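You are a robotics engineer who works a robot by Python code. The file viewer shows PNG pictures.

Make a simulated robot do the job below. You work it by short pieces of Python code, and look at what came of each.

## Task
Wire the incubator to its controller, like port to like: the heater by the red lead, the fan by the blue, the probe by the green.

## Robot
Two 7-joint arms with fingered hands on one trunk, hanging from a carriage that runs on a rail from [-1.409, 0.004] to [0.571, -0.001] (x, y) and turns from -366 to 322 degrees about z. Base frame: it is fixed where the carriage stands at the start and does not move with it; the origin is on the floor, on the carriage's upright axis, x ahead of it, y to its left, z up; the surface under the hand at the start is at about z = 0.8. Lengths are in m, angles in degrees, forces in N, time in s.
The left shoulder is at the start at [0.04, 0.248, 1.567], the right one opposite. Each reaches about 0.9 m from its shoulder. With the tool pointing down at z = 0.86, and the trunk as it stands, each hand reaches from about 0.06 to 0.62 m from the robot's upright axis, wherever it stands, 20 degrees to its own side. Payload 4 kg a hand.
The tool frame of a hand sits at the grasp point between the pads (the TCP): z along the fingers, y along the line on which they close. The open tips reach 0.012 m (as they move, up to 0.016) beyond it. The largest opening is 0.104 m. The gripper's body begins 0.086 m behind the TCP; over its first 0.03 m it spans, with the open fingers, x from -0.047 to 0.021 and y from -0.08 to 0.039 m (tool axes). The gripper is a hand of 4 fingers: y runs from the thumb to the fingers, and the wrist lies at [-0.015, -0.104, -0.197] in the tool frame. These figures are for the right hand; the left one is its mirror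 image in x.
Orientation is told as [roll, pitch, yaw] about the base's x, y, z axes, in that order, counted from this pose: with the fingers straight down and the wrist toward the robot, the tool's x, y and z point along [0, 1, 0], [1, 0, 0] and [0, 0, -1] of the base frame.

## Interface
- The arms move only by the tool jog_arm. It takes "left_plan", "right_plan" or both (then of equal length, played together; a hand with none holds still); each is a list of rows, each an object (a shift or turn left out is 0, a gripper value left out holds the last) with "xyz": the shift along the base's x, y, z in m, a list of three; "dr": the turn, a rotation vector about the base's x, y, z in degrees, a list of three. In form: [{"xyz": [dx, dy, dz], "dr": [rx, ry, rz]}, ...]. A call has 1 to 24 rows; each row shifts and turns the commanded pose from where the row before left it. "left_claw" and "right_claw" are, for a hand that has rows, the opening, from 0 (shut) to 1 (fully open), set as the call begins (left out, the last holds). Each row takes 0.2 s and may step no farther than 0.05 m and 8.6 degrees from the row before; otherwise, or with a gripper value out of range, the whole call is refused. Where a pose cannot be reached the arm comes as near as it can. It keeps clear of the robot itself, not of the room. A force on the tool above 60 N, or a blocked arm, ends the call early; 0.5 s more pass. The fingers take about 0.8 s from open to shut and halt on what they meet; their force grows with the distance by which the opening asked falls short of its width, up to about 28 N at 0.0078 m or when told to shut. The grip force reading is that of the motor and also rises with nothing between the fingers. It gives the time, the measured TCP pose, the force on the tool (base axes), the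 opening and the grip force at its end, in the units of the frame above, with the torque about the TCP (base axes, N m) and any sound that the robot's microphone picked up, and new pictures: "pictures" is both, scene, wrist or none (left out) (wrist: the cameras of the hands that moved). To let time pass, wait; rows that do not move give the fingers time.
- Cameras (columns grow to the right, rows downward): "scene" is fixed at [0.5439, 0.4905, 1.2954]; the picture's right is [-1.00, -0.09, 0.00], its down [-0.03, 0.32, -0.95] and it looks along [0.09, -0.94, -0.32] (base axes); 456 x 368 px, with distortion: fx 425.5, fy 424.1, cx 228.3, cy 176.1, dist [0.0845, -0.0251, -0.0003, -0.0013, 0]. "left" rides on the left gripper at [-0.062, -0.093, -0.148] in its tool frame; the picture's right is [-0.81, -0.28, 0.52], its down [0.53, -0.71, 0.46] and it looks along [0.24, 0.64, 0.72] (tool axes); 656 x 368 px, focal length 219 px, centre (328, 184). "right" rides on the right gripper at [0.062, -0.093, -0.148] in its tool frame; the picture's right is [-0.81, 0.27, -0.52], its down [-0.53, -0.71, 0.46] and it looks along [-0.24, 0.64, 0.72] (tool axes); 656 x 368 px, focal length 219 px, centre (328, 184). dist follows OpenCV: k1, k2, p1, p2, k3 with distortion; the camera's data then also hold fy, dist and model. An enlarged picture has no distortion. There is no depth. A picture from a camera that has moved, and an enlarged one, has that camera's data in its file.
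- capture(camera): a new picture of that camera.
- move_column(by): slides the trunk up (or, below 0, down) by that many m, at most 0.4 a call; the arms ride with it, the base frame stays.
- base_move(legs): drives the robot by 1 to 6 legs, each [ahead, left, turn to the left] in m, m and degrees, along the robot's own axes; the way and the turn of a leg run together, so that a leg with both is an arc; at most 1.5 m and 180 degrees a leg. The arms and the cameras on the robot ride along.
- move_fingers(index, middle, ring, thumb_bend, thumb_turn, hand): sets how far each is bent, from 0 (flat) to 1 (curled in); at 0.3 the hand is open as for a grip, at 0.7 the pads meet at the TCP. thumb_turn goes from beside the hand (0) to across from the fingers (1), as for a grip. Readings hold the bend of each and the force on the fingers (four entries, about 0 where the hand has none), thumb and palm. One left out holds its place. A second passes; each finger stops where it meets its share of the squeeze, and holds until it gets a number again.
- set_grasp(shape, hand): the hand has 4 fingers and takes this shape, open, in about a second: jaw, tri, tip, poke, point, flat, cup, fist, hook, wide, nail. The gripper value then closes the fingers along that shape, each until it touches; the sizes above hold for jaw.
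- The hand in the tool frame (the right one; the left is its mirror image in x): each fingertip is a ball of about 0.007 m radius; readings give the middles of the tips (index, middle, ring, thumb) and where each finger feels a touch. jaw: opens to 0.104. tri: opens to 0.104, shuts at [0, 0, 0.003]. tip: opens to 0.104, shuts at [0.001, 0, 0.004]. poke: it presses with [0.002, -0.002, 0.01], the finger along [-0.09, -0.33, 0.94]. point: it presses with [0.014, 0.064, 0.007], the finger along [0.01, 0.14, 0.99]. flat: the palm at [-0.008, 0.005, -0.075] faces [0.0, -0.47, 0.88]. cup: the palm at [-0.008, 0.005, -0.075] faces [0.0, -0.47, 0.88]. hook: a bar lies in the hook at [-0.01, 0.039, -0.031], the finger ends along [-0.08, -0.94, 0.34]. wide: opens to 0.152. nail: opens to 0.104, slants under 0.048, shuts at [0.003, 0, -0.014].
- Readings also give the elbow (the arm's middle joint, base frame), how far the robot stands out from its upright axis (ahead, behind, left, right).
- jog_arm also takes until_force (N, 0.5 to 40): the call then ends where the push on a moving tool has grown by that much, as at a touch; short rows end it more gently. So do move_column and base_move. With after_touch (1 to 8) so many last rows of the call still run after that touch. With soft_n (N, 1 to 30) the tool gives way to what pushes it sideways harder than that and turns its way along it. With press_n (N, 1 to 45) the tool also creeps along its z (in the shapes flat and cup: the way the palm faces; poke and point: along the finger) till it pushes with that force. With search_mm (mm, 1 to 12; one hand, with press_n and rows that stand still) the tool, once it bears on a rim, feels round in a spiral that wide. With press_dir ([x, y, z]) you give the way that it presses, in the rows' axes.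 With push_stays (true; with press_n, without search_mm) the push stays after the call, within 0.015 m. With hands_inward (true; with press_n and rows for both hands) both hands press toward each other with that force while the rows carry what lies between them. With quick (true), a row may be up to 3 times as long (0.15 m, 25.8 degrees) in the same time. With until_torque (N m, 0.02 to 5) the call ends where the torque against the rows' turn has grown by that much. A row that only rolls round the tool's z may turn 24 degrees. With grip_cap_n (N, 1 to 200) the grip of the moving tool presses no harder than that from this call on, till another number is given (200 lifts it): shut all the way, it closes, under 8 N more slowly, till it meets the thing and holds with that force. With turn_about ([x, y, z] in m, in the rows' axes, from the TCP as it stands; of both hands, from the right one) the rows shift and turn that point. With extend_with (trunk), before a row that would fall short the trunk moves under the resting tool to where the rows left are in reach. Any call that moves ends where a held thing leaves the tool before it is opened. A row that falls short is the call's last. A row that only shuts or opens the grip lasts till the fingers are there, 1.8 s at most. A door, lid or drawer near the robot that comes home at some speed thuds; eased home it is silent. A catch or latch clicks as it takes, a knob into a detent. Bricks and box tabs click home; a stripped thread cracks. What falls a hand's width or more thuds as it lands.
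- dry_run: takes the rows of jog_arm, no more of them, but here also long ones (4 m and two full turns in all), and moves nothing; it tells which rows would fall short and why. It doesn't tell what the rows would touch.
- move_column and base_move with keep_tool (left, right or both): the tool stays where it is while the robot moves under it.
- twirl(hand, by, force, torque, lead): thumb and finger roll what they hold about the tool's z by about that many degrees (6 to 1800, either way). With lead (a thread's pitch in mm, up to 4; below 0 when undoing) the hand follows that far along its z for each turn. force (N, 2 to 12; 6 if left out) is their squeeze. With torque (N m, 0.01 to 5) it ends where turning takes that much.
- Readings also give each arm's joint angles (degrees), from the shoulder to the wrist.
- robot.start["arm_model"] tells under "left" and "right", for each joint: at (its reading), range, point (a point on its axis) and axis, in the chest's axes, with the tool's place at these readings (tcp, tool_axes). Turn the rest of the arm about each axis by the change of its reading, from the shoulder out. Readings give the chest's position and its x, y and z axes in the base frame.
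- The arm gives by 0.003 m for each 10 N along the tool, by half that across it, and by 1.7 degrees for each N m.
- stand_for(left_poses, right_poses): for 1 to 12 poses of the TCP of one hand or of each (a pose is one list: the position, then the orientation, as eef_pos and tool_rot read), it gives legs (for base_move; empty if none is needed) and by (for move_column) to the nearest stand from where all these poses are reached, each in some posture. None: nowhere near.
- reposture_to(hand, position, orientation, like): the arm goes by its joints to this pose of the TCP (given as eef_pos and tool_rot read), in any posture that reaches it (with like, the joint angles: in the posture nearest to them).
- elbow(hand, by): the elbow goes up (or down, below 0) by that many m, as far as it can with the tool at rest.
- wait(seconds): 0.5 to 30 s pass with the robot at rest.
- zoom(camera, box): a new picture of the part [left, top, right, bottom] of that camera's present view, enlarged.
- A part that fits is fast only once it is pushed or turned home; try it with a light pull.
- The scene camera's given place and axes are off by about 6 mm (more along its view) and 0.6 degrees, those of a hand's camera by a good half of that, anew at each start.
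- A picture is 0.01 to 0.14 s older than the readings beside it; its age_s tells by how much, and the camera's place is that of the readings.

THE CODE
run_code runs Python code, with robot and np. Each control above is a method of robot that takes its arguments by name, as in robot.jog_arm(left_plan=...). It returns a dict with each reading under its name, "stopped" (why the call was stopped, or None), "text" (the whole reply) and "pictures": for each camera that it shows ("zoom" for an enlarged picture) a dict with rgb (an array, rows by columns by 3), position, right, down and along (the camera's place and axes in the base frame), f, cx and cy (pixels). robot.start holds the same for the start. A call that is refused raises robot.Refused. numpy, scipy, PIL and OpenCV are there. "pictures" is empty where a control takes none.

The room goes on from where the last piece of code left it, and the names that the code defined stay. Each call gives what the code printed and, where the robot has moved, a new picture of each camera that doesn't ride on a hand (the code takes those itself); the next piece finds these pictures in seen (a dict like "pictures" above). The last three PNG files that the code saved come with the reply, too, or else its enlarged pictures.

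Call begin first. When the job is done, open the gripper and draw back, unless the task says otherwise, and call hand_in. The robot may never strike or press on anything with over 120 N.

Request:
begin()

```text
The code runs in /workdir/runs/start0.
time: 0.0
left_eef_pos: [0.4555, -0.0587, 1.1758]
left_tool_rot: [0.1, 0.0, -0.1]
left_force: [0.4, 0.5, -0.6]
left_torque: [-0.01, 0.06, -0.01]
left_grip_width: 0.1035
left_grasp_force: 0.1
left_shape: jaw
left_bend: [0.3, 0.3, 0.3, 0.3, 0.97]
left_finger forces: [0.0, 0.0, 0.0, 0.1, 0.0, 0.0]
left_fingertips: [[-0.0059, 0.0581, 0.0028], [0.0103, 0.0591, 0.0043], [0.0282, 0.0605, -0.0006], [0.0001, -0.0597, 0.0021]]
left_joint angles: [43.0, 13.7, -75.4, 103.1, 9.2, -91.3, 75.8]
left_elbow: [0.2651, 0.2948, 1.3386]
right_eef_pos: [0.3819, -0.5211, 1.0711]
right_tool_rot: [0.0, 0.0, 0.0]
right_force: [-0.2, -0.1, 0.3]
right_torque: [-0.03, -0.01, 0.0]
right_grip_width: 0.1037
right_grasp_force: 0.0
right_shape: jaw
right_bend: [0.3, 0.3, 0.3, 0.3, 0.97]
right_finger forces: [0.1, 0.0, 0.0, 0.0, 0.1, 0.1]
right_fingertips: [[0.0064, 0.057, 0.0033], [-0.011, 0.0593, 0.0038], [-0.0275, 0.0598, 0.0001], [-0.0005, -0.0584, 0.0028]]
right_joint angles: [-39.9, 89.4, -11.1, 101.1, 9.9, -11.4, 79.7]
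right_elbow: [0.0547, -0.5723, 1.5393]
trunk travel left (down, up): [-0.689, 0.074]
robot x, y, heading: [-0.0029, -0.0052, 0.1]
stands out: [0.532, 0.094, 0.357, 0.631]
chest position: [-0.0002, -0.0002, 1.5661]
chest axes: [[1.0, 0.0, 0.0], [0.0, 1.0, 0.0], [0.0, 0.0, 1.0]]
at 0 s; pictures: scene
```

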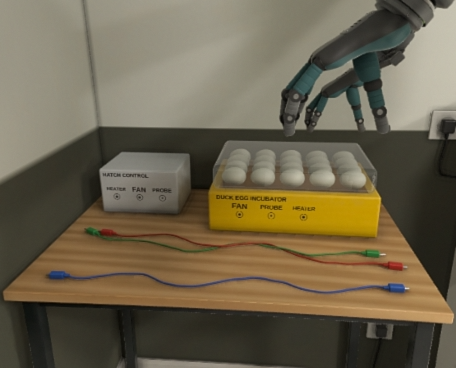

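```python
from PIL import Image
import cv2, json
def save(p,name,scale=1):
    im=Image.fromarray(np.asarray(p['rgb']).astype('uint8'))
    if scale!=1: im=im.resize((int(im.width*scale),int(im.height*scale)),Image.LANCZOS)
    im.save(name)
print({k:(v if k not in('pictures',) else list(v)) for k,v in robot.start.items() if k!='text'})
p=robot.start['pictures']['scene']
print({k:v for k,v in p.items() if k!='rgb'})
a=robot.zoom(camera='scene',box=[30,130,230,300]); print(a['text']); 
print({k:(v if k!='rgb' else v.shape) for k,v in a['pictures']['zoom'].items()})
save(a['pictures']['zoom'],'a.png')
b=robot.zoom(camera='scene',box=[200,130,430,310]); save(b['pictures']['zoom'],'b.png')
l=robot.capture(camera='left'); r=robot.capture(camera='right')
Image.fromarray(np.vstack([l['pictures']['left']['rgb'],r['pictures']['right']['rgb']])).save('c.png')
```

```text
{'stopped': None, 'time': 0.0, 'left_eef_pos': [0.4555, -0.0587, 1.1758], 'left_tool_rot': [0.1, 0.0, -0.1], 'left_force': [0.4, 0.5, -0.6], 'left_torque': [-0.01, 0.06, -0.01], 'left_grip_width': 0.1035, 'left_grasp_force': 0.1, 'left_shape': 'jaw', 'left_bend': [0.3, 0.3, 0.3, 0.3, 0.97], 'left_finger forces': [0.0, 0.0, 0.0, 0.1, 0.0, 0.0], 'left_fingertips': [[-0.0059, 0.0581, 0.0028], [0.0103, 0.0591, 0.0043], [0.0282, 0.0605, -0.0006], [0.0001, -0.0597, 0.0021]], 'left_joint angles': [43.0, 13.7, -75.4, 103.1, 9.2, -91.3, 75.8], 'left_elbow': [0.2651, 0.2948, 1.3386], 'right_eef_pos': [0.3819, -0.5211, 1.0711], 'right_tool_rot': [0.0, 0.0, 0.0], 'right_force': [-0.2, -0.1, 0.3], 'right_torque': [-0.03, -0.01, 0.0], 'right_grip_width': 0.1037, 'right_grasp_force': 0.0, 'right_shape': 'jaw', 'right_bend': [0.3, 0.3, 0.3, 0.3, 0.97], 'right_finger forces': [0.1, 0.0, 0.0, 0.0, 0.1, 0.1], 'right_fingertips': [[0.0064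, 0.057, 0.0033], [-0.011, 0.0593, 0.0038], [-0.0275, 0.0598, 0.0001], [-0.0005, -0.0584, 0.0028]], 'right_joint angles': [-39.9, 89.4, -11.1, 101.1, 9.9, -11.4, 79.7], 'right_elbow': [0.0547, -0.5723, 1.5393], 'trunk travel left (down, up)': [-0.689, 0.074], 'robot x, y, heading': [-0.0029, -0.0052, 0.1], 'stands out': [0.532, 0.094, 0.357, 0.631], 'chest position': [-0.0002, -0.0002, 1.5661], 'chest axes': [[1.0, 0.0, 0.0], [0.0, 1.0, 0.0], [0.0, 0.0, 1.0]], 'pictures': ['scene', 'right', 'left'], 'arm_model': {'left': {'at': [42.95, 13.7, -75.41, 103.08, 9.19, -91.26, 75.85], 'range': [[-66.0, 170.0], [-23.0, 147.0], [-147.0, 147.0], [2.0, 144.0], [-164.0, 164.0], [-115.0, 115.0], [-172.0, 172.0]], 'point': [[0.04, 0.1765, 0.0], [0.04, 0.2483, 0.0], [0.1044, 0.2713, -0.0692], [0.2653, 0.2962, -0.2306], [0.3079, 0.1877, -0.2333], [0.3514, -0.044, -0.194], [0.3845, -0.044, -0.2379]], 'axis': [[0.0, -1.0, 0.0], [0.7319, 0.0, 0.6814], [-0.662, -0.2368, 0.7111], [-0.6677, -0.2448, -0.703], [-0.1819, 0.9694, -0.1648], [-0.7744, -0.2445, -0.5835], [-0.6018, 0.0, 0.7986]], 'slides': [False, False, False, False, False, False, False], 'tcp': [0.4559, -0.0591, -0.3912], 'tool_axes': [[0.0, 1.0, -0.0001], [1.0, 0.0, 0.0], [0.0, -0.0001, -1.0]]}, 'right': {'at': [-39.91, 89.4, -11.11, 101.07, 9.93, -11.38, 79.67], 'range': [[-66.0, 170.0], [-23.0, 147.0], [-147.0, 147.0], [2.0, 144.0], [-164.0, 164.0], [-115.0, 115.0], [-172.0, 172.0]], 'point': [[0.04, -0.1765, 0.0], [0.04, -0.2483, 0.0], [0.0394, -0.3456, -0.0008], [0.0572, -0.5727, -0.0265], [0.1303, -0.581, -0.117], [0.2781, -0.5347, -0.299], [0.3113, -0.5347, -0.3429]], 'axis': [[0.0, -1.0, 0.0], [-0.7671, 0.0, 0.6416], [-0.0067, -0.9999, -0.008], [0.7774, -0.0102, 0.629], [0.6186, 0.194, -0.7614], [0.7854, -0.1793, 0.5924],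 [0.6021, -0.0002, -0.7984]], 'slides': [False, False, False, False, False, False, False], 'tcp': [0.3827, -0.5197, -0.4962], 'tool_axes': [[0.0001, 1.0, -0.0002], [1.0, -0.0001, 0.0004], [0.0004, -0.0002, -1.0]]}}}
{'position': array([0.5439, 0.4905, 1.2954]), 'right': array([-0.9957, -0.0921,  0.    ]), 'down': array([-0.0298,  0.3218, -0.9463]), 'along': array([ 0.0872, -0.9423, -0.3232]), 'f': 425.5, 'cx': 228.3, 'cy': 176.1, 'fy': 424.1, 'dist': array([ 0.0845, -0.0251, -0.0003, -0.0013,  0.    ]), 'model': 'radial', 'age_s': 0.05}
2.20 times; it has an f, cx and cy of its own
{'position': array([0.5439, 0.4905, 1.2954]), 'right': array([-0.9957, -0.0921,  0.    ]), 'down': array([-0.0298,  0.3218, -0.9463]), 'along': array([ 0.0872, -0.9423, -0.3232]), 'f': 934.1, 'cx': 439.6, 'cy': 101.3, 'age_s': 0.05, 'rgb': (373, 456, 3)}
at 0 s; pictures: a.png, b.png, c.png
```

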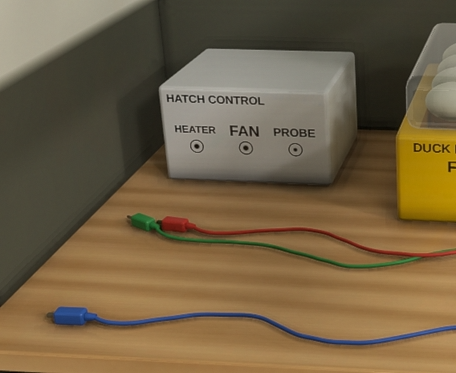

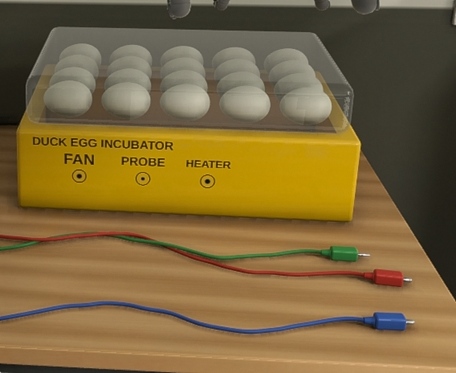

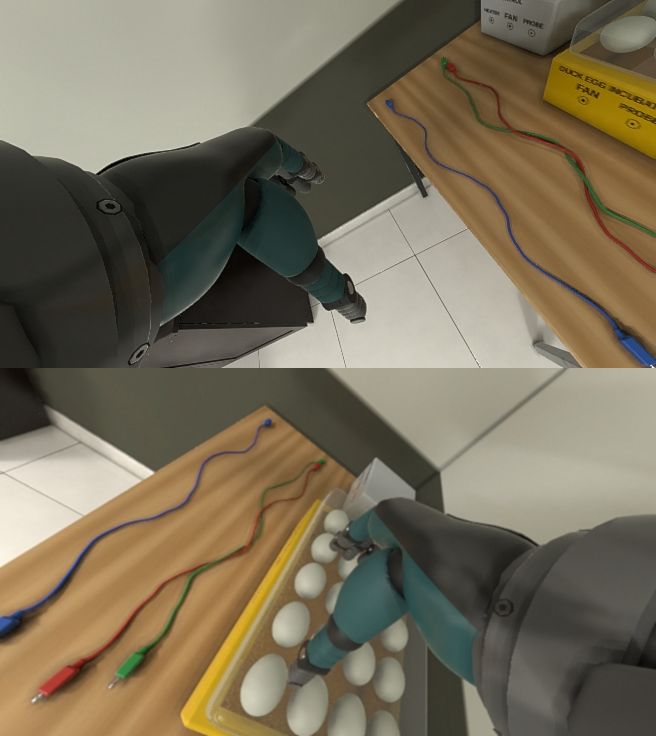

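```python
def ray(p,u,v):
    if 'dist' in p and p.get('dist') is not None and np.any(p['dist']):
        K=np.array([[p['f'],0,p['cx']],[0,p.get('fy',p['f']),p['cy']],[0,0,1]])
        x,y=cv2.undistortPoints(np.array([[[u,v]]],float),K,np.array(p['dist']))[0,0]
    else:
        x=(u-p['cx'])/p['f']; y=(v-p['cy'])/p.get('fy',p['f'])
    d=np.array(p['along'])+x*np.array(p['right'])+y*np.array(p['down'])
    return np.array(p['position'],float), d/np.linalg.norm(d)
def onz(p,u,v,z):
    o,d=ray(p,u,v); return o+d*(z-o[2])/d[2]
def tri(obs):
    A=np.zeros((3,3)); b=np.zeros(3); R=[ray(*o) for o in obs]
    for o,d in R:
        M=np.eye(3)-np.outer(d,d); A+=M; b+=M@o
    X=np.linalg.solve(A,b)
    return X,[round(float(np.linalg.norm(np.cross(X-o,d))),4) for o,d in R]
def proj(p,X):
    q=np.array(X)-np.array(p['position']); z=q@p['along']; x=q@p['right']/z; y=q@p['down']/z
    if 'dist' in p and p.get('dist') is not None:
        k1,k2,p1,p2,k3=p['dist']; r2=x*x+y*y; s=1+k1*r2+k2*r2*r2+k3*r2**3
        x,y=x*s+2*p1*x*y+p2*(r2+2*x*x), y*s+p1*(r2+2*y*y)+2*p2*x*y
    return np.array([p['cx']+p['f']*x,p['cy']+p.get('fy',p['f'])*y])
np.set_printoptions(precision=4,suppress=True)
S0=robot.start['pictures']['scene']; L0=l['pictures']['left']; R0=r['pictures']['right']
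print({k:v for k,v in L0.items() if k!='rgb'});print({k:v for k,v in R0.items() if k!='rgb'})
A=a['pictures']['zoom'];B=b['pictures']['zoom']
print('blueL',tri([(A,70,316),(L0,390,103),(R0,268,423-368)]))
print('greenR',tri([(B,343,253),(R0,129,665-368)]))
print('redR',tri([(B,388,278),(R0,60,682-368)]))
print('blueR',tri([(B,390,321),(L0,636,350)]))
print('redL',tri([(A,174,224),(L0,452,68),(R0,317,466-368)]))
print('greenL',tri([(A,142,222),(L0,445,62),(R0,322,462-368)]))
print('incFAN',tri([(B,79,176),(L0,583,100)]))
print('incPROBE',tri([(B,143,179),(L0,633,124)]))
print('cH',tri([(A,197,146),(L0,492,20)]))
print('cF',tri([(A,246,148),(L0,510,26)]))
print('cP',tri([(A,295,149),(L0,531,33)]))
for uv in [(4,298),(452,322),(100,198),(380,205)]: print(uv,onz(S0,*uv,0.8))
z1=robot.zoom(camera='scene',box=[100,170,180,215])['pictures']['zoom']
z2=robot.zoom(camera='scene',box=[228,190,318,235])['pictures']['zoom']
z3=robot.zoom(camera='scene',box=[345,240,421,300])['pictures']['zoom']
z4=robot.zoom(camera='scene',box=[44,220,124,285])['pictures']['zoom']
def stack(ps,name,horiz=False,scale=1):
    ims=[np.asarray(p['rgb'] if isinstance(p,dict) else p) for p in ps]
    if horiz:
        H=max(i.shape[0] for i in ims); ims=[np.pad(i,((0,H-i.shape[0]),(0,0),(0,0))) for i in ims]; o=np.hstack(ims)
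    else:
        W=max(i.shape[1] for i in ims); ims=[np.pad(i,((0,0),(0,W-i.shape[1]),(0,0))) for i in ims]; o=np.vstack(ims)
    save({'rgb':o},name,scale)
stack([z1,z2],'a.png',scale=2);stack([z3,z4],'b.png',True,scale=1.5)
```

```text
{'position': array([ 0.3621, -0.1201,  1.3253]), 'right': array([-0.2739, -0.8104, -0.5178]), 'down': array([-0.7132,  0.5323, -0.4559]), 'along': array([ 0.6453,  0.2444, -0.7239]), 'f': 218.9, 'cx': 328.0, 'cy': 184.0, 'age_s': 0.031}
{'position': array([ 0.2896, -0.4566,  1.2198]), 'right': array([ 0.2744, -0.8106,  0.5174]), 'down': array([-0.7136, -0.5323, -0.4555]), 'along': array([ 0.6446, -0.2441, -0.7245]), 'f': 218.9, 'cx': 328.0, 'cy': 184.0, 'age_s': 0.05}
blueL (array([ 0.9701, -0.2551,  0.8102]), [0.001, 0.0022, 0.0016])
greenR (array([ 0.2988, -0.3956,  0.8169]), [0.0017, 0.0017])
redR (array([ 0.262 , -0.3493,  0.8143]), [0.0011, 0.0011])
blueR (array([ 0.2842, -0.2592,  0.8183]), [0.0013, 0.0013])
redL (array([ 0.9389, -0.4514,  0.8118]), [0.0011, 0.0022, 0.0012])
greenL (array([ 0.9806, -0.4574,  0.8101]), [0.001, 0.0022, 0.0015])
incFAN (array([ 0.6058, -0.4867,  0.8587]), [0.0007, 0.0007])
incPROBE (array([ 0.5259, -0.4855,  0.8581]), [0.0013, 0.0013])
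cH (array([ 0.953 , -0.582 ,  0.8579]), [0.0002, 0.0002])
cF (array([ 0.8887, -0.5798,  0.8586]), [0.0004, 0.0004])
cP (array([ 0.8248, -0.578 ,  0.8597]), [0.0003, 0.0003])
(4, 298) [ 1.0404 -0.1876  0.8   ]
(452, 322) [ 0.2088 -0.1915  0.8   ]
(100, 198) [ 1.0548 -0.7068  0.8   ]
(380, 205) [ 0.2027 -0.7292  0.8   ]
at 0 s; pictures: a.png, b.png
```

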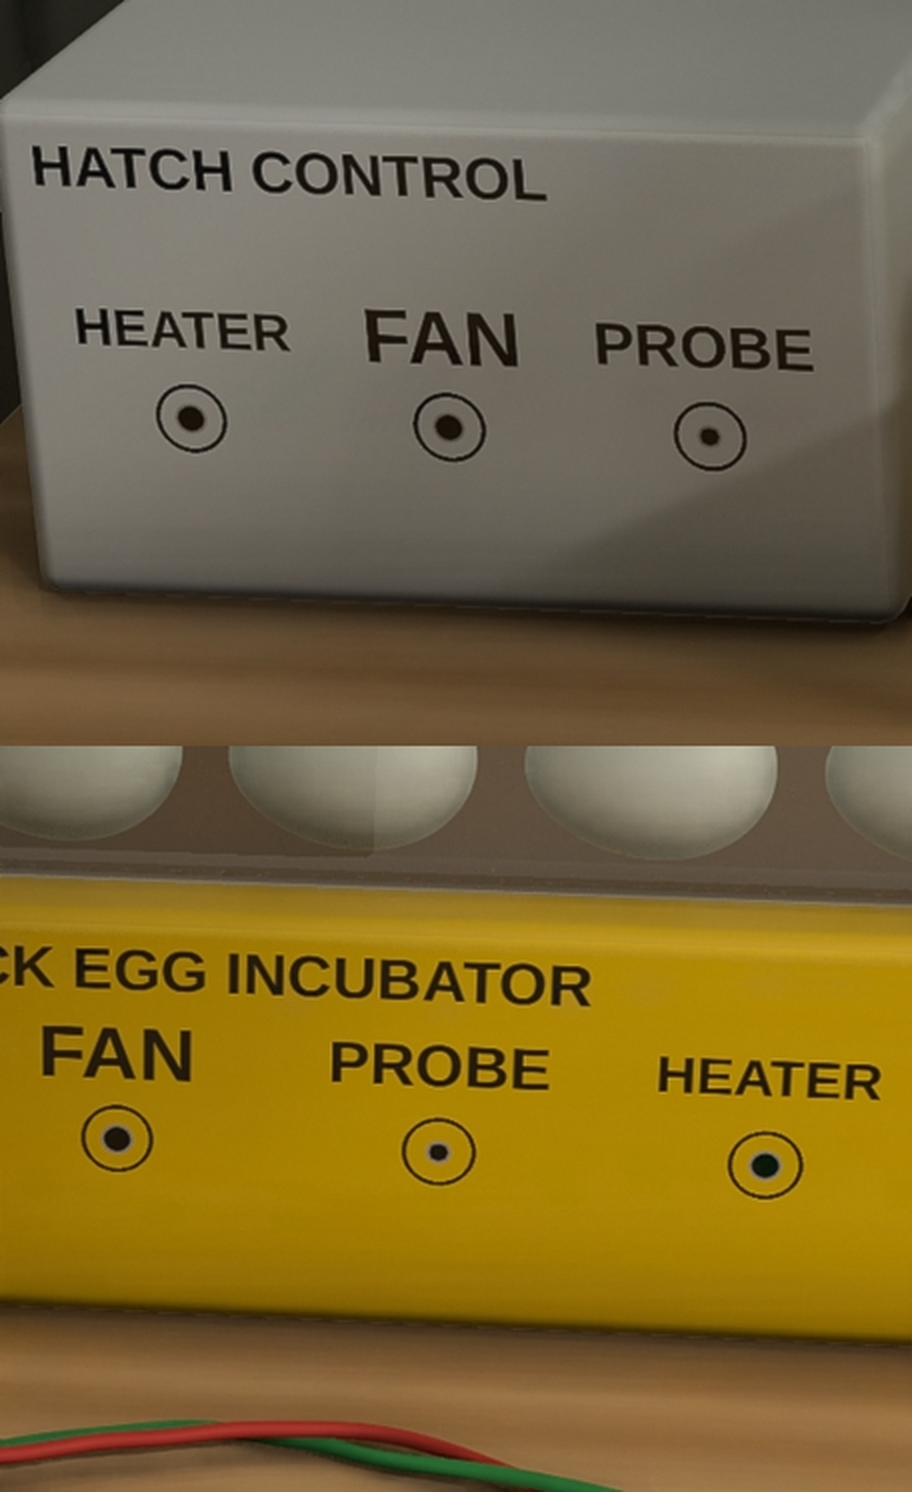

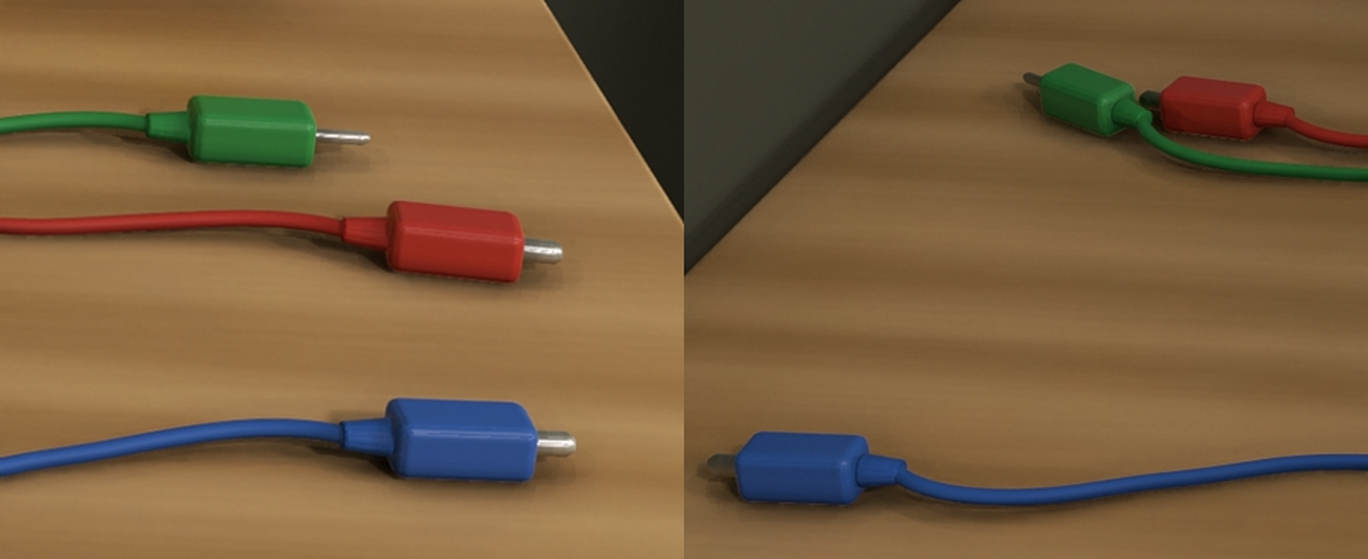

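```python
from scipy.spatial.transform import Rotation as Rot
from scipy.optimize import least_squares
AM=robot.start['arm_model']
R00=np.array([[0,1,0],[1,0,0],[0,0,-1]],float).T
def Rtool(rpy): return Rot.from_euler('xyz',rpy,degrees=True).as_matrix()@R00
def rpy_of(R): return Rot.from_matrix(R@R00.T).as_euler('xyz',degrees=True)
def fk(h,q):
    m=AM[h]; R=np.eye(3); t=np.zeros(3); pts=[]
    for i in range(7):
        p=np.array(m['point'][i]); ax=np.array(m['axis'][i]); ax=ax/np.linalg.norm(ax)
        pts.append(R@p+t)
        Ri=Rot.from_rotvec(ax*np.radians(q[i]-m['at'][i])).as_matrix()
        t=R@(p-Ri@p)+t; R=R@Ri
    return R@np.array(m['tcp'])+t, R@np.array(m['tool_axes']).T, np.array(pts)
def Rz(a): return Rot.from_euler('z',a,degrees=True).as_matrix()
def ik_all(h,pos,R,stand,n=20,seed=0):
    x,hd,zc=stand; C=np.array([x,0,zc]); Rc=Rz(hd)
    p=Rc.T@(np.array(pos)-C); Rr=Rc.T@R; rg=np.array(AM[h]['range']); rs=np.random.RandomState(seed); out=[]
    def f(q):
        t,Rq,_=fk(h,q); return np.r_[(t-p)*5,Rot.from_matrix(Rq@Rr.T).as_rotvec()]
    for k in range(n):
        q0=rs.uniform(rg[:,0]*0.8+rg[:,1]*0.2,rg[:,0]*.2+rg[:,1]*.8)
        s=least_squares(f,q0,bounds=(rg[:,0]+2,rg[:,1]-2),max_nfev=60)
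        if s.cost<1e-6:
            pts=fk(h,s.x)[2]@Rc.T+C; out.append((s.x.round(0),pts[3].round(3),pts[5].round(3)))
    return out
# geometry from the first pictures
def ony(p,u,v,y):
    o,d=ray(p,u,v); return o+d*(y-o[1])/d[1]
def onx(p,u,v,x):
    o,d=ray(p,u,v); return o+d*(x-o[0])/d[0]
print('ctrl front',[ony(A,*uv,-0.58) for uv in [(160,86),(330,92),(167,179),(330,184)]])
print('inc front',[ony(B,*uv,-0.486) for uv in [(17,133),(361,143),(20,206),(353,220)]])
print('lid front top?',[ony(B,*uv,-0.50) for uv in [(26,75),(352,90)]])
print('wall corner dado',tri([(S0,99,127),(R0,441,471-368)]))
print('table corner',tri([(S0,3,293),(L0,367,102),(R0,268,405-368)]))
print('ctrl top back',tri([(A,204,49),(R0,376,457-368)]))
z1=robot.zoom(camera='scene',box=[200,130,400,240])['pictures']['zoom']
z2=robot.zoom(camera='scene',box=[260,0,440,145])['pictures']['zoom']
save(z1,'a.png',2);save(z2,'b.png',2)
```

```text
ctrl front [array([ 0.9927, -0.58  ,  0.9374]), array([ 0.7779, -0.58  ,  0.936 ]), array([ 0.996 , -0.58  ,  0.8112]), array([ 0.7826, -0.58  ,  0.8129])]
inc front [array([ 0.6834, -0.486 ,  0.9141]), array([ 0.2705, -0.486 ,  0.9161]), array([ 0.6811, -0.486 ,  0.8148]), array([ 0.2687, -0.486 ,  0.8144])]
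lid front top? [array([ 0.6732, -0.5   ,  0.9849]), array([ 0.2844, -0.5   ,  0.9775])]
wall corner dado (array([ 1.0752, -0.8048,  1.0034]), [0.0003, 0.0003])
table corner (array([ 1.0581, -0.205 ,  0.8034]), [0.0067, 0.0049, 0.0069])
ctrl top back (array([ 0.9274, -0.5776,  0.9744]), [0.0135, 0.0135])
at 0 s; pictures: a.png, b.png
```

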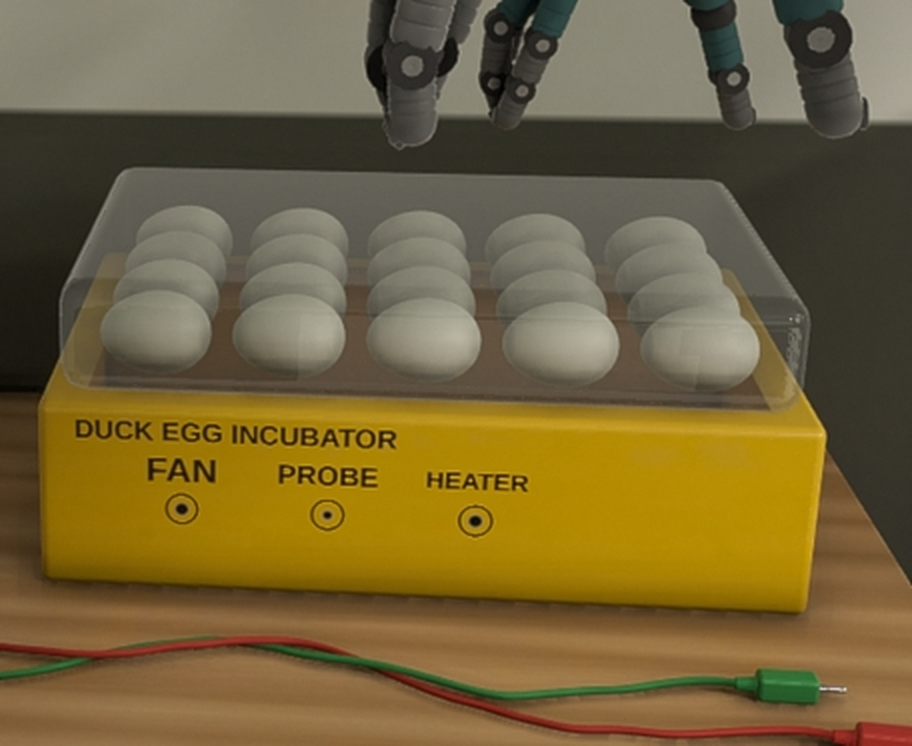

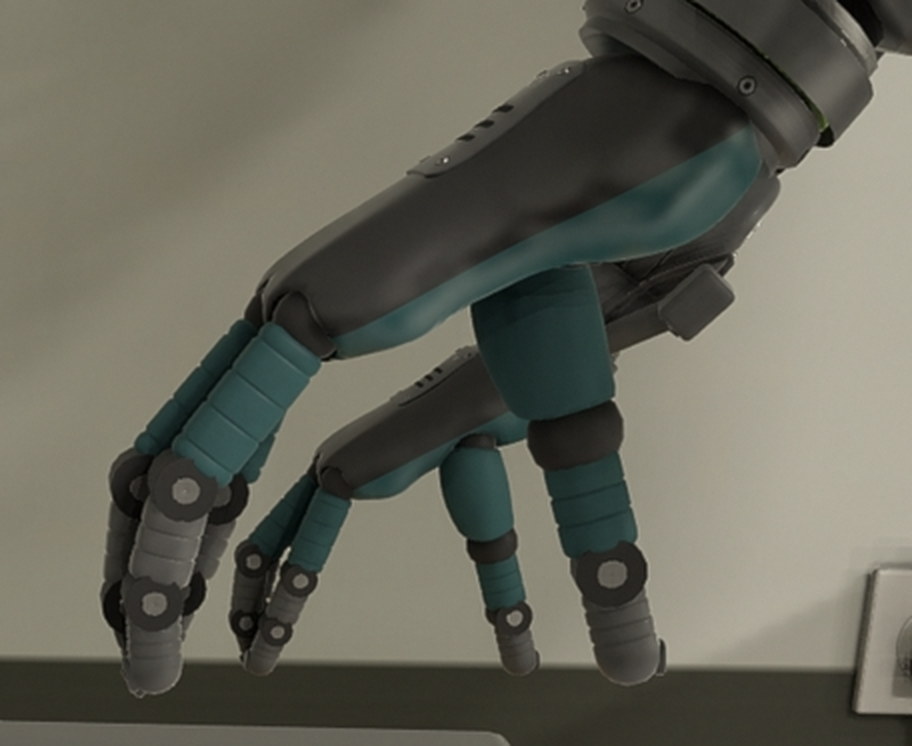

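```python
def show(r,h='left'):
    print('stop',r.get('stopped'),'| pos',r[h+'_eef_pos'],'rot',r[h+'_tool_rot'],'F',r[h+'_force'],'T',r[h+'_torque'],'w',r[h+'_grip_width'],'gf',r[h+'_grasp_force'],'elbow',r[h+'_elbow'],'q',r[h+'_joint angles'])
ims=[];ims2=[]
for sh in ['tri','tip','nail']:
    r=robot.set_grasp(shape=sh,hand='left')
    for c in [0.35,0.15]:
        r=robot.jog_arm(left_plan=[{}]*4,left_claw=c)
        print(sh,c,r['left_grip_width'],r['left_fingertips'],r['left_bend'])
    ims.append(robot.zoom(camera='scene',box=[270,0,420,150])['pictures']['zoom'])
    ims2.append(robot.capture(camera='left')['pictures']['left'])
print(r['text'])
stack(ims,'a.png',True);stack(ims2,'b.png')
```

```text
tri 0.35 0.0341 [[-0.0087, 0.0255, 0.0043], [0.0087, 0.0255, 0.0041], [0.0252, -0.0069, -0.0546], [-0.0003, -0.0256, 0.0027]] [0.56, 0.56, 0.95, 0.57, 1.0]
tri 0.15 0.0147 [[-0.0087, 0.0151, 0.0036], [0.0088, 0.0146, 0.0044], [0.0252, -0.0069, -0.0546], [0.0006, -0.0166, 0.0029]] [0.64, 0.64, 0.95, 0.65, 1.0]
tip 0.35 0.0324 [[0.0, 0.0251, 0.0035], [0.0086, -0.004, -0.0475], [0.0252, -0.0069, -0.0546], [0.0, -0.0266, 0.0032]] [0.56, 0.93, 0.95, 0.57, 1.0]
tip 0.15 0.014 [[-0.0004, 0.0151, 0.0039], [0.0086, -0.004, -0.0475], [0.0252, -0.0069, -0.0546], [-0.0001, -0.0151, 0.0031]] [0.63, 0.93, 0.95, 0.65, 1.0]
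nail 0.35 0.036 [[-0.0022, 0.0247, -0.0141], [0.0086, -0.004, -0.0475], [0.0252, -0.0069, -0.0546], [-0.0015, -0.0262, -0.0147]] [0.68, 0.93, 0.95, 0.47, 1.0]
nail 0.15 0.0153 [[-0.0025, 0.0146, -0.014], [0.0086, -0.004, -0.0475], [0.0252, -0.0069, -0.0546], [-0.0023, -0.0161, -0.0146]] [0.73, 0.93, 0.95, 0.5, 1.0]
time: 14.1
left_eef_pos: [0.4555, -0.0587, 1.1758]
left_tool_rot: [0.1, 0.0, -0.1]
left_force: [0.8, 1.0, 0.1]
left_mean force: [-0.13, 0.22, 0.0]
left_torque: [-0.03, -0.02, 0.01]
left_grip_width: 0.0153
left_grasp_force: 0.0
left_shape: nail
left_bend: [0.73, 0.93, 0.95, 0.5, 1.0]
left_finger forces: [0.0, 0.0, 0.1, 0.0, 0.0, 0.0]
left_fingertips: [[-0.0025, 0.0146, -0.014], [0.0086, -0.004, -0.0475], [0.0252, -0.0069, -0.0546], [-0.0023, -0.0161, -0.0146]]
left_joint angles: [42.9, 13.7, -75.4, 103.1, 9.2, -91.3, 75.9]
left_elbow: [0.2651, 0.2948, 1.3386]
right_eef_pos: [0.3819, -0.5211, 1.0711]
right_tool_rot: [0.0, 0.0, 0.0]
right_force: [-0.2, 0.4, -0.1]
right_mean force: [-0.07, -0.1, -0.17]
right_torque: [-0.04, 0.01, -0.01]
right_grip_width: 0.1037
right_grasp_force: 0.1
right_shape: jaw
right_bend: [0.3, 0.3, 0.3, 0.3, 0.97]
right_finger forces: [0.1, 0.1, 0.0, 0.1, 0.0, 0.0]
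right_fingertips: [[0.0064, 0.057, 0.0033], [-0.011, 0.0593, 0.0038], [-0.0275, 0.0598, 0.0001], [-0.0005, -0.0584, 0.0028]]
right_joint angles: [-39.9, 89.4, -11.1, 101.1, 9.9, -11.4, 79.7]
right_elbow: [0.0547, -0.5723, 1.5393]
left joints allow a turn about the tool's z of: [230.0, -40.0]
trunk travel left (down, up): [-0.689, 0.074]
robot x, y, heading: [-0.0029, -0.0052, 0.1]
stands out: [0.514, 0.094, 0.357, 0.631]
chest position: [-0.0002, -0.0002, 1.5661]
chest axes: [[1.0, 0.0, 0.0], [0.0, 1.0, 0.0], [0.0, 0.0, 1.0]]
at 14 s; pictures: scene, a.png, b.png
```

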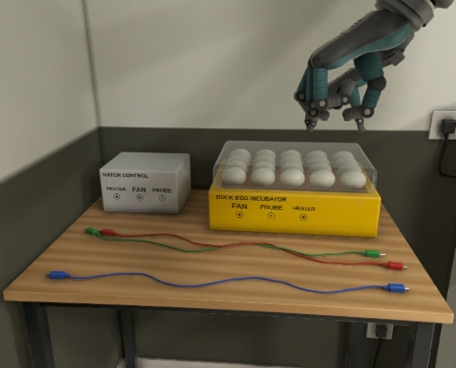

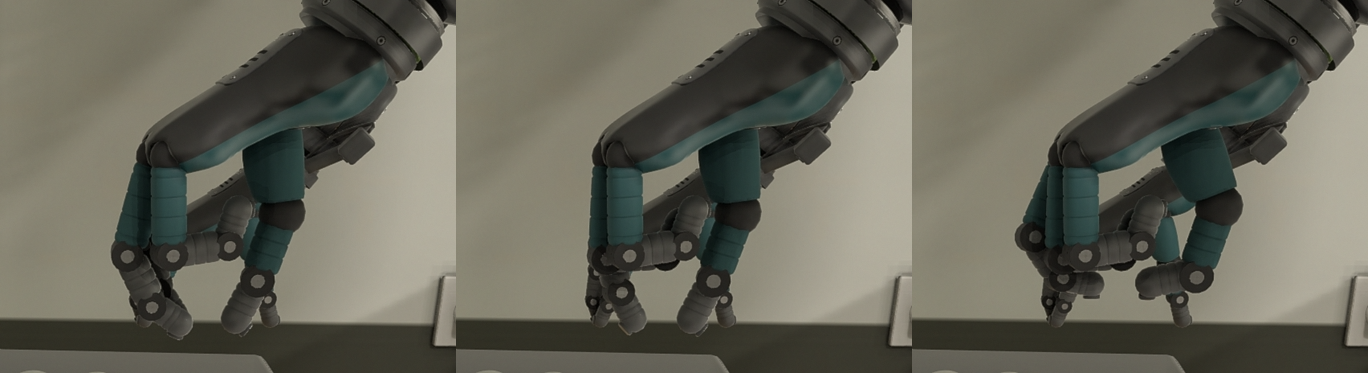

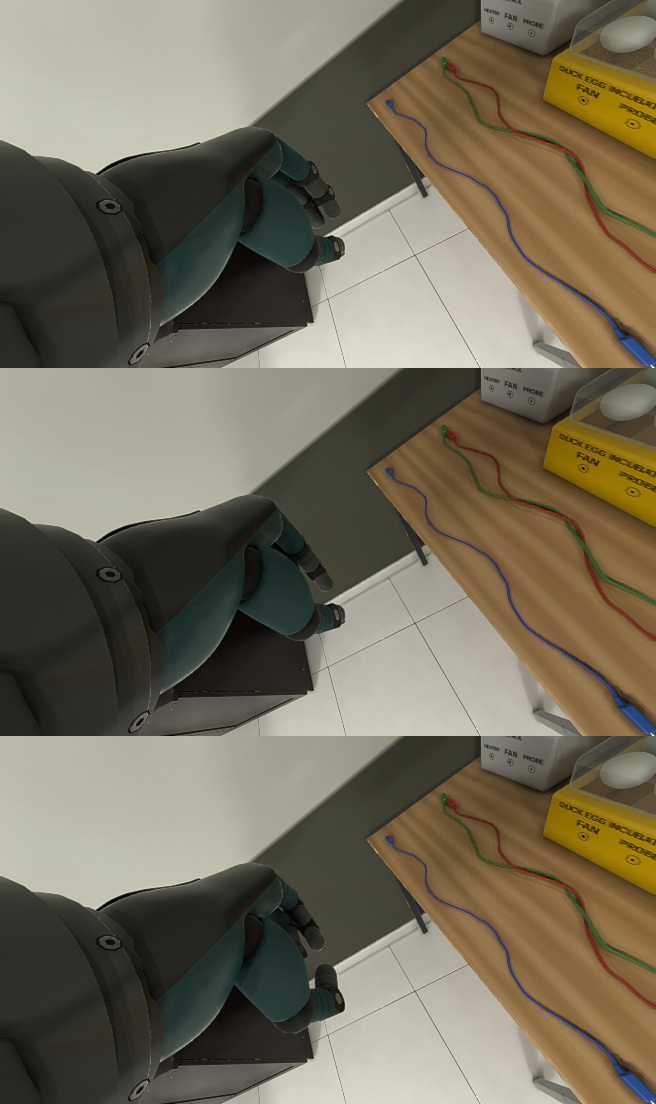

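```python
def Rg(yaw,tilt=10,h='left'):
    # left hand: pin toward tool -x; lean the hand back toward the lead
    return Rz(yaw)@Rot.from_euler('x',-tilt,degrees=True).as_matrix()@R00
print(Rg(0), rpy_of(Rg(0)))
def summ(sols):
    if not sols: return None
    sols=sorted(sols,key=lambda s:s[1][0]); 
    return len(sols),[(s[0].tolist(),s[1].tolist()) for s in (sols[0],sols[-1])]
for stand in [(0.57,-90,1.35),(0.57,-100,1.25),(0.57,-80,1.3)]:
    print(stand)
    for nm,pos,yaw in [('pickB',(0.97,-0.255,0.82),90),('pickR',(0.939,-0.451,0.82),90),('pickG',(0.98,-0.457,0.82),60),('insH',(0.953,-0.562,0.858),0),('insP',(0.825,-0.562,0.858),0)]:
        print(' ',nm,summ(ik_all('left',pos,Rg(yaw),stand,n=10)))
```

```text
[[ 0.      1.      0.    ]
 [ 0.9848  0.     -0.1736]
 [-0.1736  0.     -0.9848]] [-10.   0.   0.]
(0.57, -90, 1.35)
  pickB (3, [([86.0, -21.0, 145.0, 101.0, -128.0, -42.0, 138.0], [0.719, -0.347, 1.301]), ([33.0, 65.0, -77.0, 101.0, -106.0, 91.0, 42.0], [1.1, -0.134, 1.216])])
  pickR (7, [([43.0, -21.0, 63.0, 58.0, -76.0, -101.0, 152.0], [0.73, -0.265, 1.132]), ([49.0, 36.0, -74.0, 58.0, -108.0, 103.0, 25.0], [0.985, -0.256, 1.171])])
  pickG (5, [([31.0, -21.0, 47.0, 69.0, -73.0, -92.0, 125.0], [0.725, -0.22, 1.095]), ([37.0, 39.0, -59.0, 69.0, -136.0, 107.0, -1.0], [1.0, -0.217, 1.145])])
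  insH (8, [([18.0, -9.0, 16.0, 79.0, -48.0, -78.0, 83.0], [0.774, -0.168, 1.054]), ([49.0, 44.0, -77.0, 79.0, 29.0, -87.0, 138.0], [1.021, -0.238, 1.188])])
  insP (6, [([17.0, -16.0, 3.0, 77.0, -53.0, -85.0, 95.0], [0.732, -0.16, 1.06]), ([54.0, 30.0, -84.0, 77.0, -148.0, 96.0, -33.0], [0.954, -0.28, 1.177])])
(0.57, -100, 1.25)
  pickB (6, [([94.0, -21.0, 137.0, 122.0, 64.0, 47.0, -60.0], [0.659, -0.372, 1.247]), ([-30.0, 86.0, -11.0, 122.0, -97.0, 90.0, 47.0], [1.124, -0.15, 1.21])])
  pickR None
  pickG (4, [([29.0, -21.0, 49.0, 94.0, -74.0, -102.0, 109.0], [0.685, -0.233, 0.988]), ([21.0, -12.0, 37.0, 94.0, -61.0, -112.0, 113.0], [0.734, -0.209, 0.959])])
  insH (7, [([12.0, 0.0, 18.0, 101.0, -39.0, -96.0, 75.0], [0.8, -0.181, 0.94]), ([50.0, 66.0, -72.0, 101.0, -141.0, 96.0, -39.0], [1.066, -0.256, 1.155])])
  insP (6, [([13.0, -8.0, 5.0, 100.0, -48.0, -102.0, 85.0], [0.745, -0.177, 0.944]), ([62.0, 51.0, -85.0, 100.0, -136.0, 105.0, -26.0], [1.002, -0.322, 1.144])])
(0.57, -80, 1.3)
  pickB (2, [([25.0, 53.0, -55.0, 102.0, 64.0, -113.0, -144.0], [1.079, -0.06, 1.11]), ([35.0, 56.0, -68.0, 102.0, -110.0, 107.0, 39.0], [1.092, -0.077, 1.137])])
  pickR (7, [([42.0, -21.0, 38.0, 53.0, -63.0, -112.0, 156.0], [0.764, -0.234, 1.084]), ([56.0, 24.0, -76.0, 53.0, 70.0, -109.0, -158.0], [0.97, -0.235, 1.136])])
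  pickG (3, [([31.0, -19.0, 25.0, 65.0, -64.0, -103.0, 127.0], [0.761, -0.195, 1.048]), ([65.0, 31.0, -96.0, 65.0, -112.0, 101.0, 3.0], [1.006, -0.233, 1.172])])
  insH (8, [([25.0, -3.0, -7.0, 75.0, -36.0, -88.0, 88.0], [0.831, -0.162, 1.019]), ([63.0, 33.0, -89.0, 75.0, 36.0, -88.0, 135.0], [1.014, -0.225, 1.17])])
  insP (8, [([27.0, -6.0, -23.0, 72.0, -34.0, -98.0, 102.0], [0.804, -0.171, 1.025]), ([64.0, 19.0, -92.0, 72.0, 38.0, -96.0, 143.0], [0.945, -0.264, 1.16])])
at 14 s; pictures: none, as the robot has not moved
```

```python
ST={'r':r}
def upd(r): ST['r']=r; return r
def pose(h='left',r=None):
    r=r or ST['r']; return np.array(r[h+'_eef_pos']), Rtool(r[h+'_tool_rot'])
def rows_to(p0,R0,p1,R1,step=0.03,astep=6.0,nmin=1):
    d=np.array(p1)-p0; rv=Rot.from_matrix(R1@R0.T).as_rotvec(degrees=True)
    n=max(nmin,int(np.ceil(np.linalg.norm(d)/step)),int(np.ceil(np.linalg.norm(rv)/astep)))
    return [{'xyz':(d/n).tolist(),'dr':(rv/n).tolist()} for _ in range(n)]
def go(p1=None,R1=None,h='left',step=0.03,astep=6.0,claw=None,dry=False,quiet=False,**kw):
    p0,R0=pose(h)
    if p1 is None: p1=p0
    if R1 is None: R1=R0
    rows=rows_to(p0,R0,p1,R1,step,astep)
    if dry:
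        rr=rows if len(rows)<=24 else rows_to(p0,R0,p1,R1,9,999,24)
        o=robot.dry_run(**{h+'_plan':rr}); print(o['text']); return o
    while rows:
        a={h+'_plan':rows[:24]}; rows=rows[24:]
        if claw is not None: a[h+'_claw']=claw
        o=upd(robot.jog_arm(**a,**kw))
        if o['stopped']: break
    if not quiet: show(o,h)
    return o
upd(robot.set_grasp(shape='tri',hand='left'))
go([0.33,-0.36,1.22],h='right',dry=True)
o=go([0.33,-0.36,1.22],h='right')
o=upd(robot.base_move(legs=[[0.15,0,0],[0,0,-70]]))
print(o['text'])
```

```text
every row is in reach
right fingertips at the last pose, as now bent (base frame): [[0.389, -0.353, 1.217], [0.39, -0.37, 1.216], [0.39, -0.387, 1.22], [0.272, -0.359, 1.218]]
stop None | pos [0.3307, -0.3581, 1.2213] rot [0.0, 0.0, 0.0] F [0.7, 0.5, 0.2] T [0.0, -0.02, -0.05] w 0.1037 gf 0.1 elbow [0.1081, -0.5332, 1.7074] q [-15.7, 121.3, -33.3, 144.0, -0.5, -35.7, 116.2]
time: 21.8
left_eef_pos: [0.258, -0.446, 1.1764]
left_tool_rot: [0.0, 0.0, -68.9]
left_force: [-0.9, -0.2, -0.3]
left_torque: [-0.04, -0.02, 0.0]
left_grip_width: 0.1034
left_grasp_force: 0.1
left_shape: tri
left_bend: [0.3, 0.3, 0.95, 0.3, 0.97]
left_finger forces: [0.0, 0.1, 0.0, 0.0, 0.0, 0.0]
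left_fingertips: [[-0.0099, 0.0588, 0.003], [0.0092, 0.0587, 0.0039], [0.0252, -0.0069, -0.0546], [0.0001, -0.0589, 0.0022]]
left_joint angles: [43.0, 13.7, -75.4, 103.1, 9.2, -91.4, 75.8]
left_elbow: [0.5199, -0.1398, 1.3365]
right_eef_pos: [-0.0672, -0.4371, 1.2197]
right_tool_rot: [0.0, -0.1, -68.9]
right_force: [-0.1, -0.6, -1.0]
right_torque: [-0.02, 0.04, 0.03]
right_grip_width: 0.1035
right_grasp_force: 0.0
right_shape: jaw
right_bend: [0.3, 0.3, 0.3, 0.3, 0.97]
right_finger forces: [0.0, 0.0, 0.0, 0.1, 0.0, 0.0]
right_fingertips: [[0.0064, 0.057, 0.0033], [-0.011, 0.0593, 0.0038], [-0.0275, 0.0598, 0.0001], [-0.0005, -0.0584, 0.0028]]
right_joint angles: [-15.6, 121.2, -33.5, 143.9, -0.7, -35.6, 116.2]
right_elbow: [-0.312, -0.2906, 1.7083]
trunk travel left (down, up): [-0.689, 0.074]
robot x, y, heading: [0.1468, -0.0018, -69.1]
stands out: [0.532, 0.094, 0.356, 0.617]
chest position: [0.1488, -0.0001, 1.5673]
chest axes: [[0.3599, -0.933, -0.0001], [0.933, 0.3599, -0.0002], [0.0002, 0.0, 1.0]]
at 22 s; pictures: scene
```

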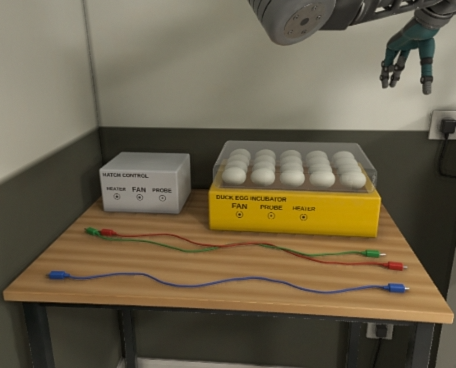

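```python
go([0.33,-0.32,1.18],Rg(-90,0),claw=0.4)
o=upd(robot.move_column(by=-0.19)); show(o)
def cap(c='left'): return robot.capture(camera=c)['pictures'][c]
def zoom(c,box): return robot.zoom(camera=c,box=[float(x) for x in box])['pictures']['zoom']
p1=cap(); save(p1,'a.png',2)
```

```text
stop None | pos [0.3289, -0.3194, 1.1806] rot [0.0, 0.0, -90.1] F [0.5, 0.2, -0.6] T [-0.03, -0.03, -0.02] w 0.034 gf 0.0 elbow [0.6437, -0.0268, 1.3716] q [38.1, 43.9, -78.2, 132.1, 13.0, -77.0, 63.9]
stop the force on the tool passed its limit at 65 N (the readings are from after the stop); the commanded pose is now the measured one | pos [0.3281, -0.3203, 1.0701] rot [0.0, 0.0, -90.0] F [-0.7, 0.1, -0.7] T [0.02, -0.03, -0.01] w 0.0419 gf 0.1 elbow [0.6408, -0.0257, 1.2646] q [38.4, 43.9, -79.0, 131.5, 12.7, -76.4, 64.4]
at 25 s; hardest force stop 65 N; pictures: scene, a.png
```

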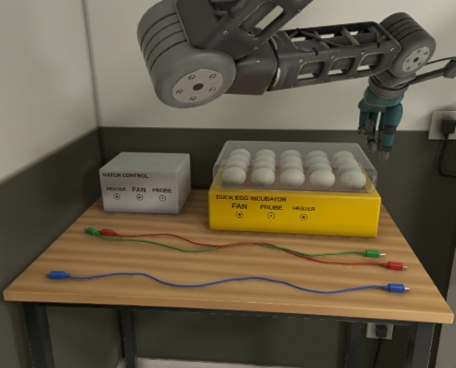

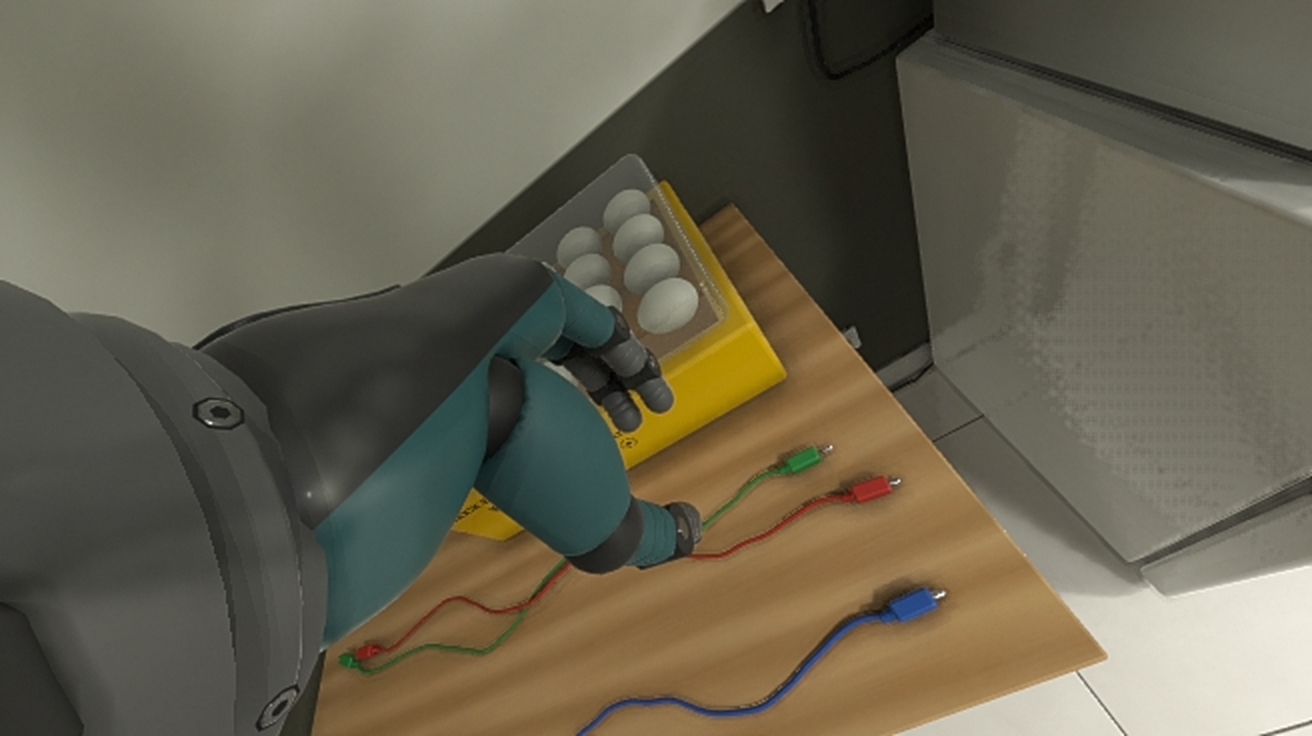

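```python
print(o['text'])
pr0=cap('right')
o=upd(robot.move_column(by=0.08)); show(o,'right')
pr=cap('right'); stack([pr0,pr],'a.png',scale=1.5)
```

```text
time: 25.4
left_eef_pos: [0.3281, -0.3203, 1.0701]
left_tool_rot: [0.0, 0.0, -90.0]
left_force: [-0.7, 0.1, -0.7]
left_torque: [0.02, -0.03, -0.01]
left_grip_width: 0.0419
left_grasp_force: 0.1
left_shape: tri
left_bend: [0.54, 0.54, 0.95, 0.53, 1.0]
left_finger forces: [0.0, 0.0, 0.1, 0.1, 0.0, 0.0]
left_fingertips: [[-0.0098, 0.0277, 0.0039], [0.0085, 0.0276, 0.0042], [0.0253, -0.007, -0.0561], [0.0001, -0.0277, 0.0029]]
left_joint angles: [38.4, 43.9, -79.0, 131.5, 12.7, -76.4, 64.4]
left_elbow: [0.6408, -0.0257, 1.2646]
right_eef_pos: [-0.0606, -0.4397, 1.134]
right_tool_rot: [-0.3, 5.8, -68.1]
right_force: [0.3, 3.5, 19.5]
right_torque: [1.2, 0.44, -0.06]
right_grip_width: 0.1042
right_grasp_force: 0.1
right_shape: jaw
right_bend: [0.3, 0.3, 0.3, 0.14, 0.96]
right_finger forces: [0.0, 0.0, 0.1, 0.0, 21.9, 0.1]
right_fingertips: [[0.0064, 0.057, 0.0033], [-0.011, 0.0593, 0.0038], [-0.0265, 0.0594, -0.0001], [0.0008, -0.0647, -0.0005]]
right_touch: [-, -, -, [0.0001, -0.0652, 0.0036]]
right_joint angles: [-19.1, 130.6, -24.9, 143.5, 13.5, -29.2, 113.7]
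right_elbow: [-0.274, -0.3023, 1.6435]
trunk travel left (down, up): [-0.585, 0.178]
robot x, y, heading: [0.1466, -0.0018, -69.2]
stands out: [0.429, 0.094, 0.521, 0.586]
chest position: [0.1487, -0.0009, 1.4615]
chest axes: [[0.3582, -0.9337, 0.0003], [0.9337, 0.3582, -0.0011], [0.0009, 0.0006, 1.0]]
stops so far: 1, the hardest at 65 N
stopped: the force on the tool passed its limit at 65 N (the readings are from after the stop); the commanded pose is now the measured one
stop None | pos [-0.0587, -0.4428, 1.2108] rot [-0.4, 2.6, -68.0] F [-0.9, 0.2, 0.5] T [-0.05, -0.02, 0.0] w 0.0979 gf 0.0 elbow [-0.2914, -0.2986, 1.7086] q [-17.6, 126.3, -27.8, 143.7, 7.4, -32.2, 114.4]
at 27 s; pictures: scene, a.png
```

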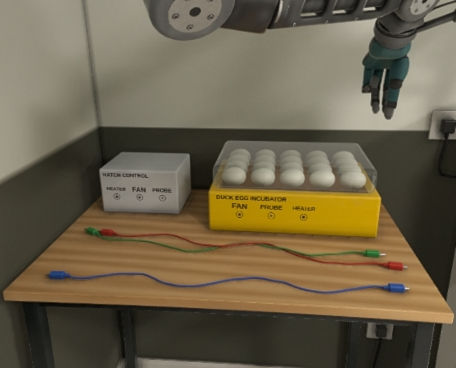

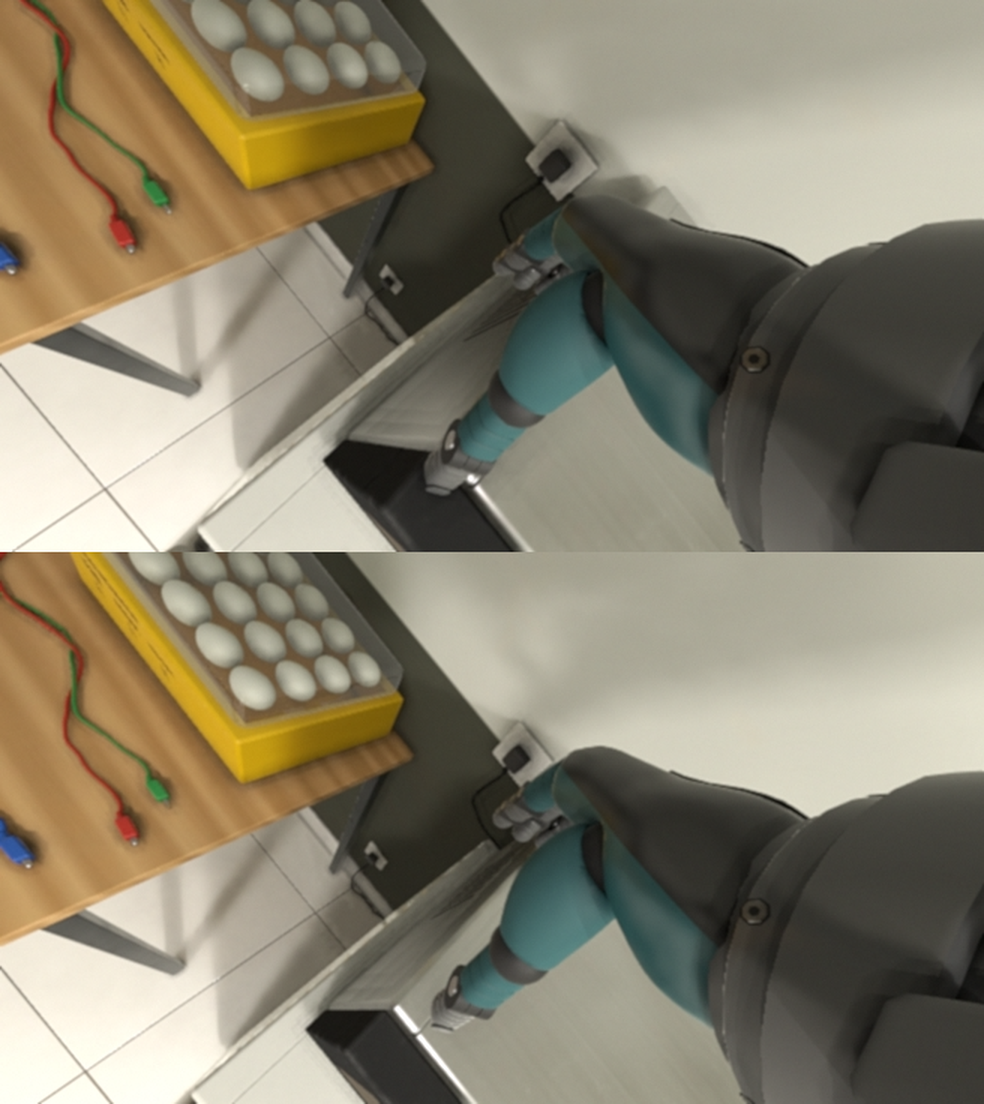

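```python
p0,R0r=pose('right')
w=p0+R0r@np.array([-0.015,-0.104,-0.197]); print('wrist',w)
R1=Rz(-68)@Rot.from_euler('y',-65,degrees=True).as_matrix()@R00
w1=w+np.array([0.02,-0.03,0.04]); p1_=w1-R1@np.array([-0.015,-0.104,-0.197]); print(p1_)
go(p1_,R1,h='right',dry=True)
o=go(p1_,R1,h='right',claw=0.3)
pr=cap('right'); pl=cap('left'); stack([pr,pl],'a.png',scale=1.5)
```

```text
wrist [-0.1069 -0.3599  1.4124]
[ 0.0104 -0.5905  1.4634]
right hand would fall short: row 1, 2, 3, 4, 5, 6, 7, 8, 9, 10, 11, 12 (row 1: joint 4 at its end (1 is at the shoulder); short by 0.017 m and 4.0 degrees; another posture of the arm reaches the last pose; with extend_with the robot looks for a place from which the rows are in reach)
right fingertips at the last pose, as now bent (base frame): [[0.027, -0.614, 1.515], [0.011, -0.621, 1.515], [-0.005, -0.624, 1.518], [0.001, -0.569, 1.409]]
stop None | pos [-0.0579, -0.4486, 1.2171] rot [-0.4, 1.1, -67.6] F [1.1, -0.2, -0.3] T [0.0, -0.01, 0.02] w 0.0624 gf 0.1 elbow [-0.2955, -0.2934, 1.7085] q [-15.6, 125.9, -28.9, 143.8, 6.0, -32.0, 114.5]
at 28 s; pictures: scene, a.png
```

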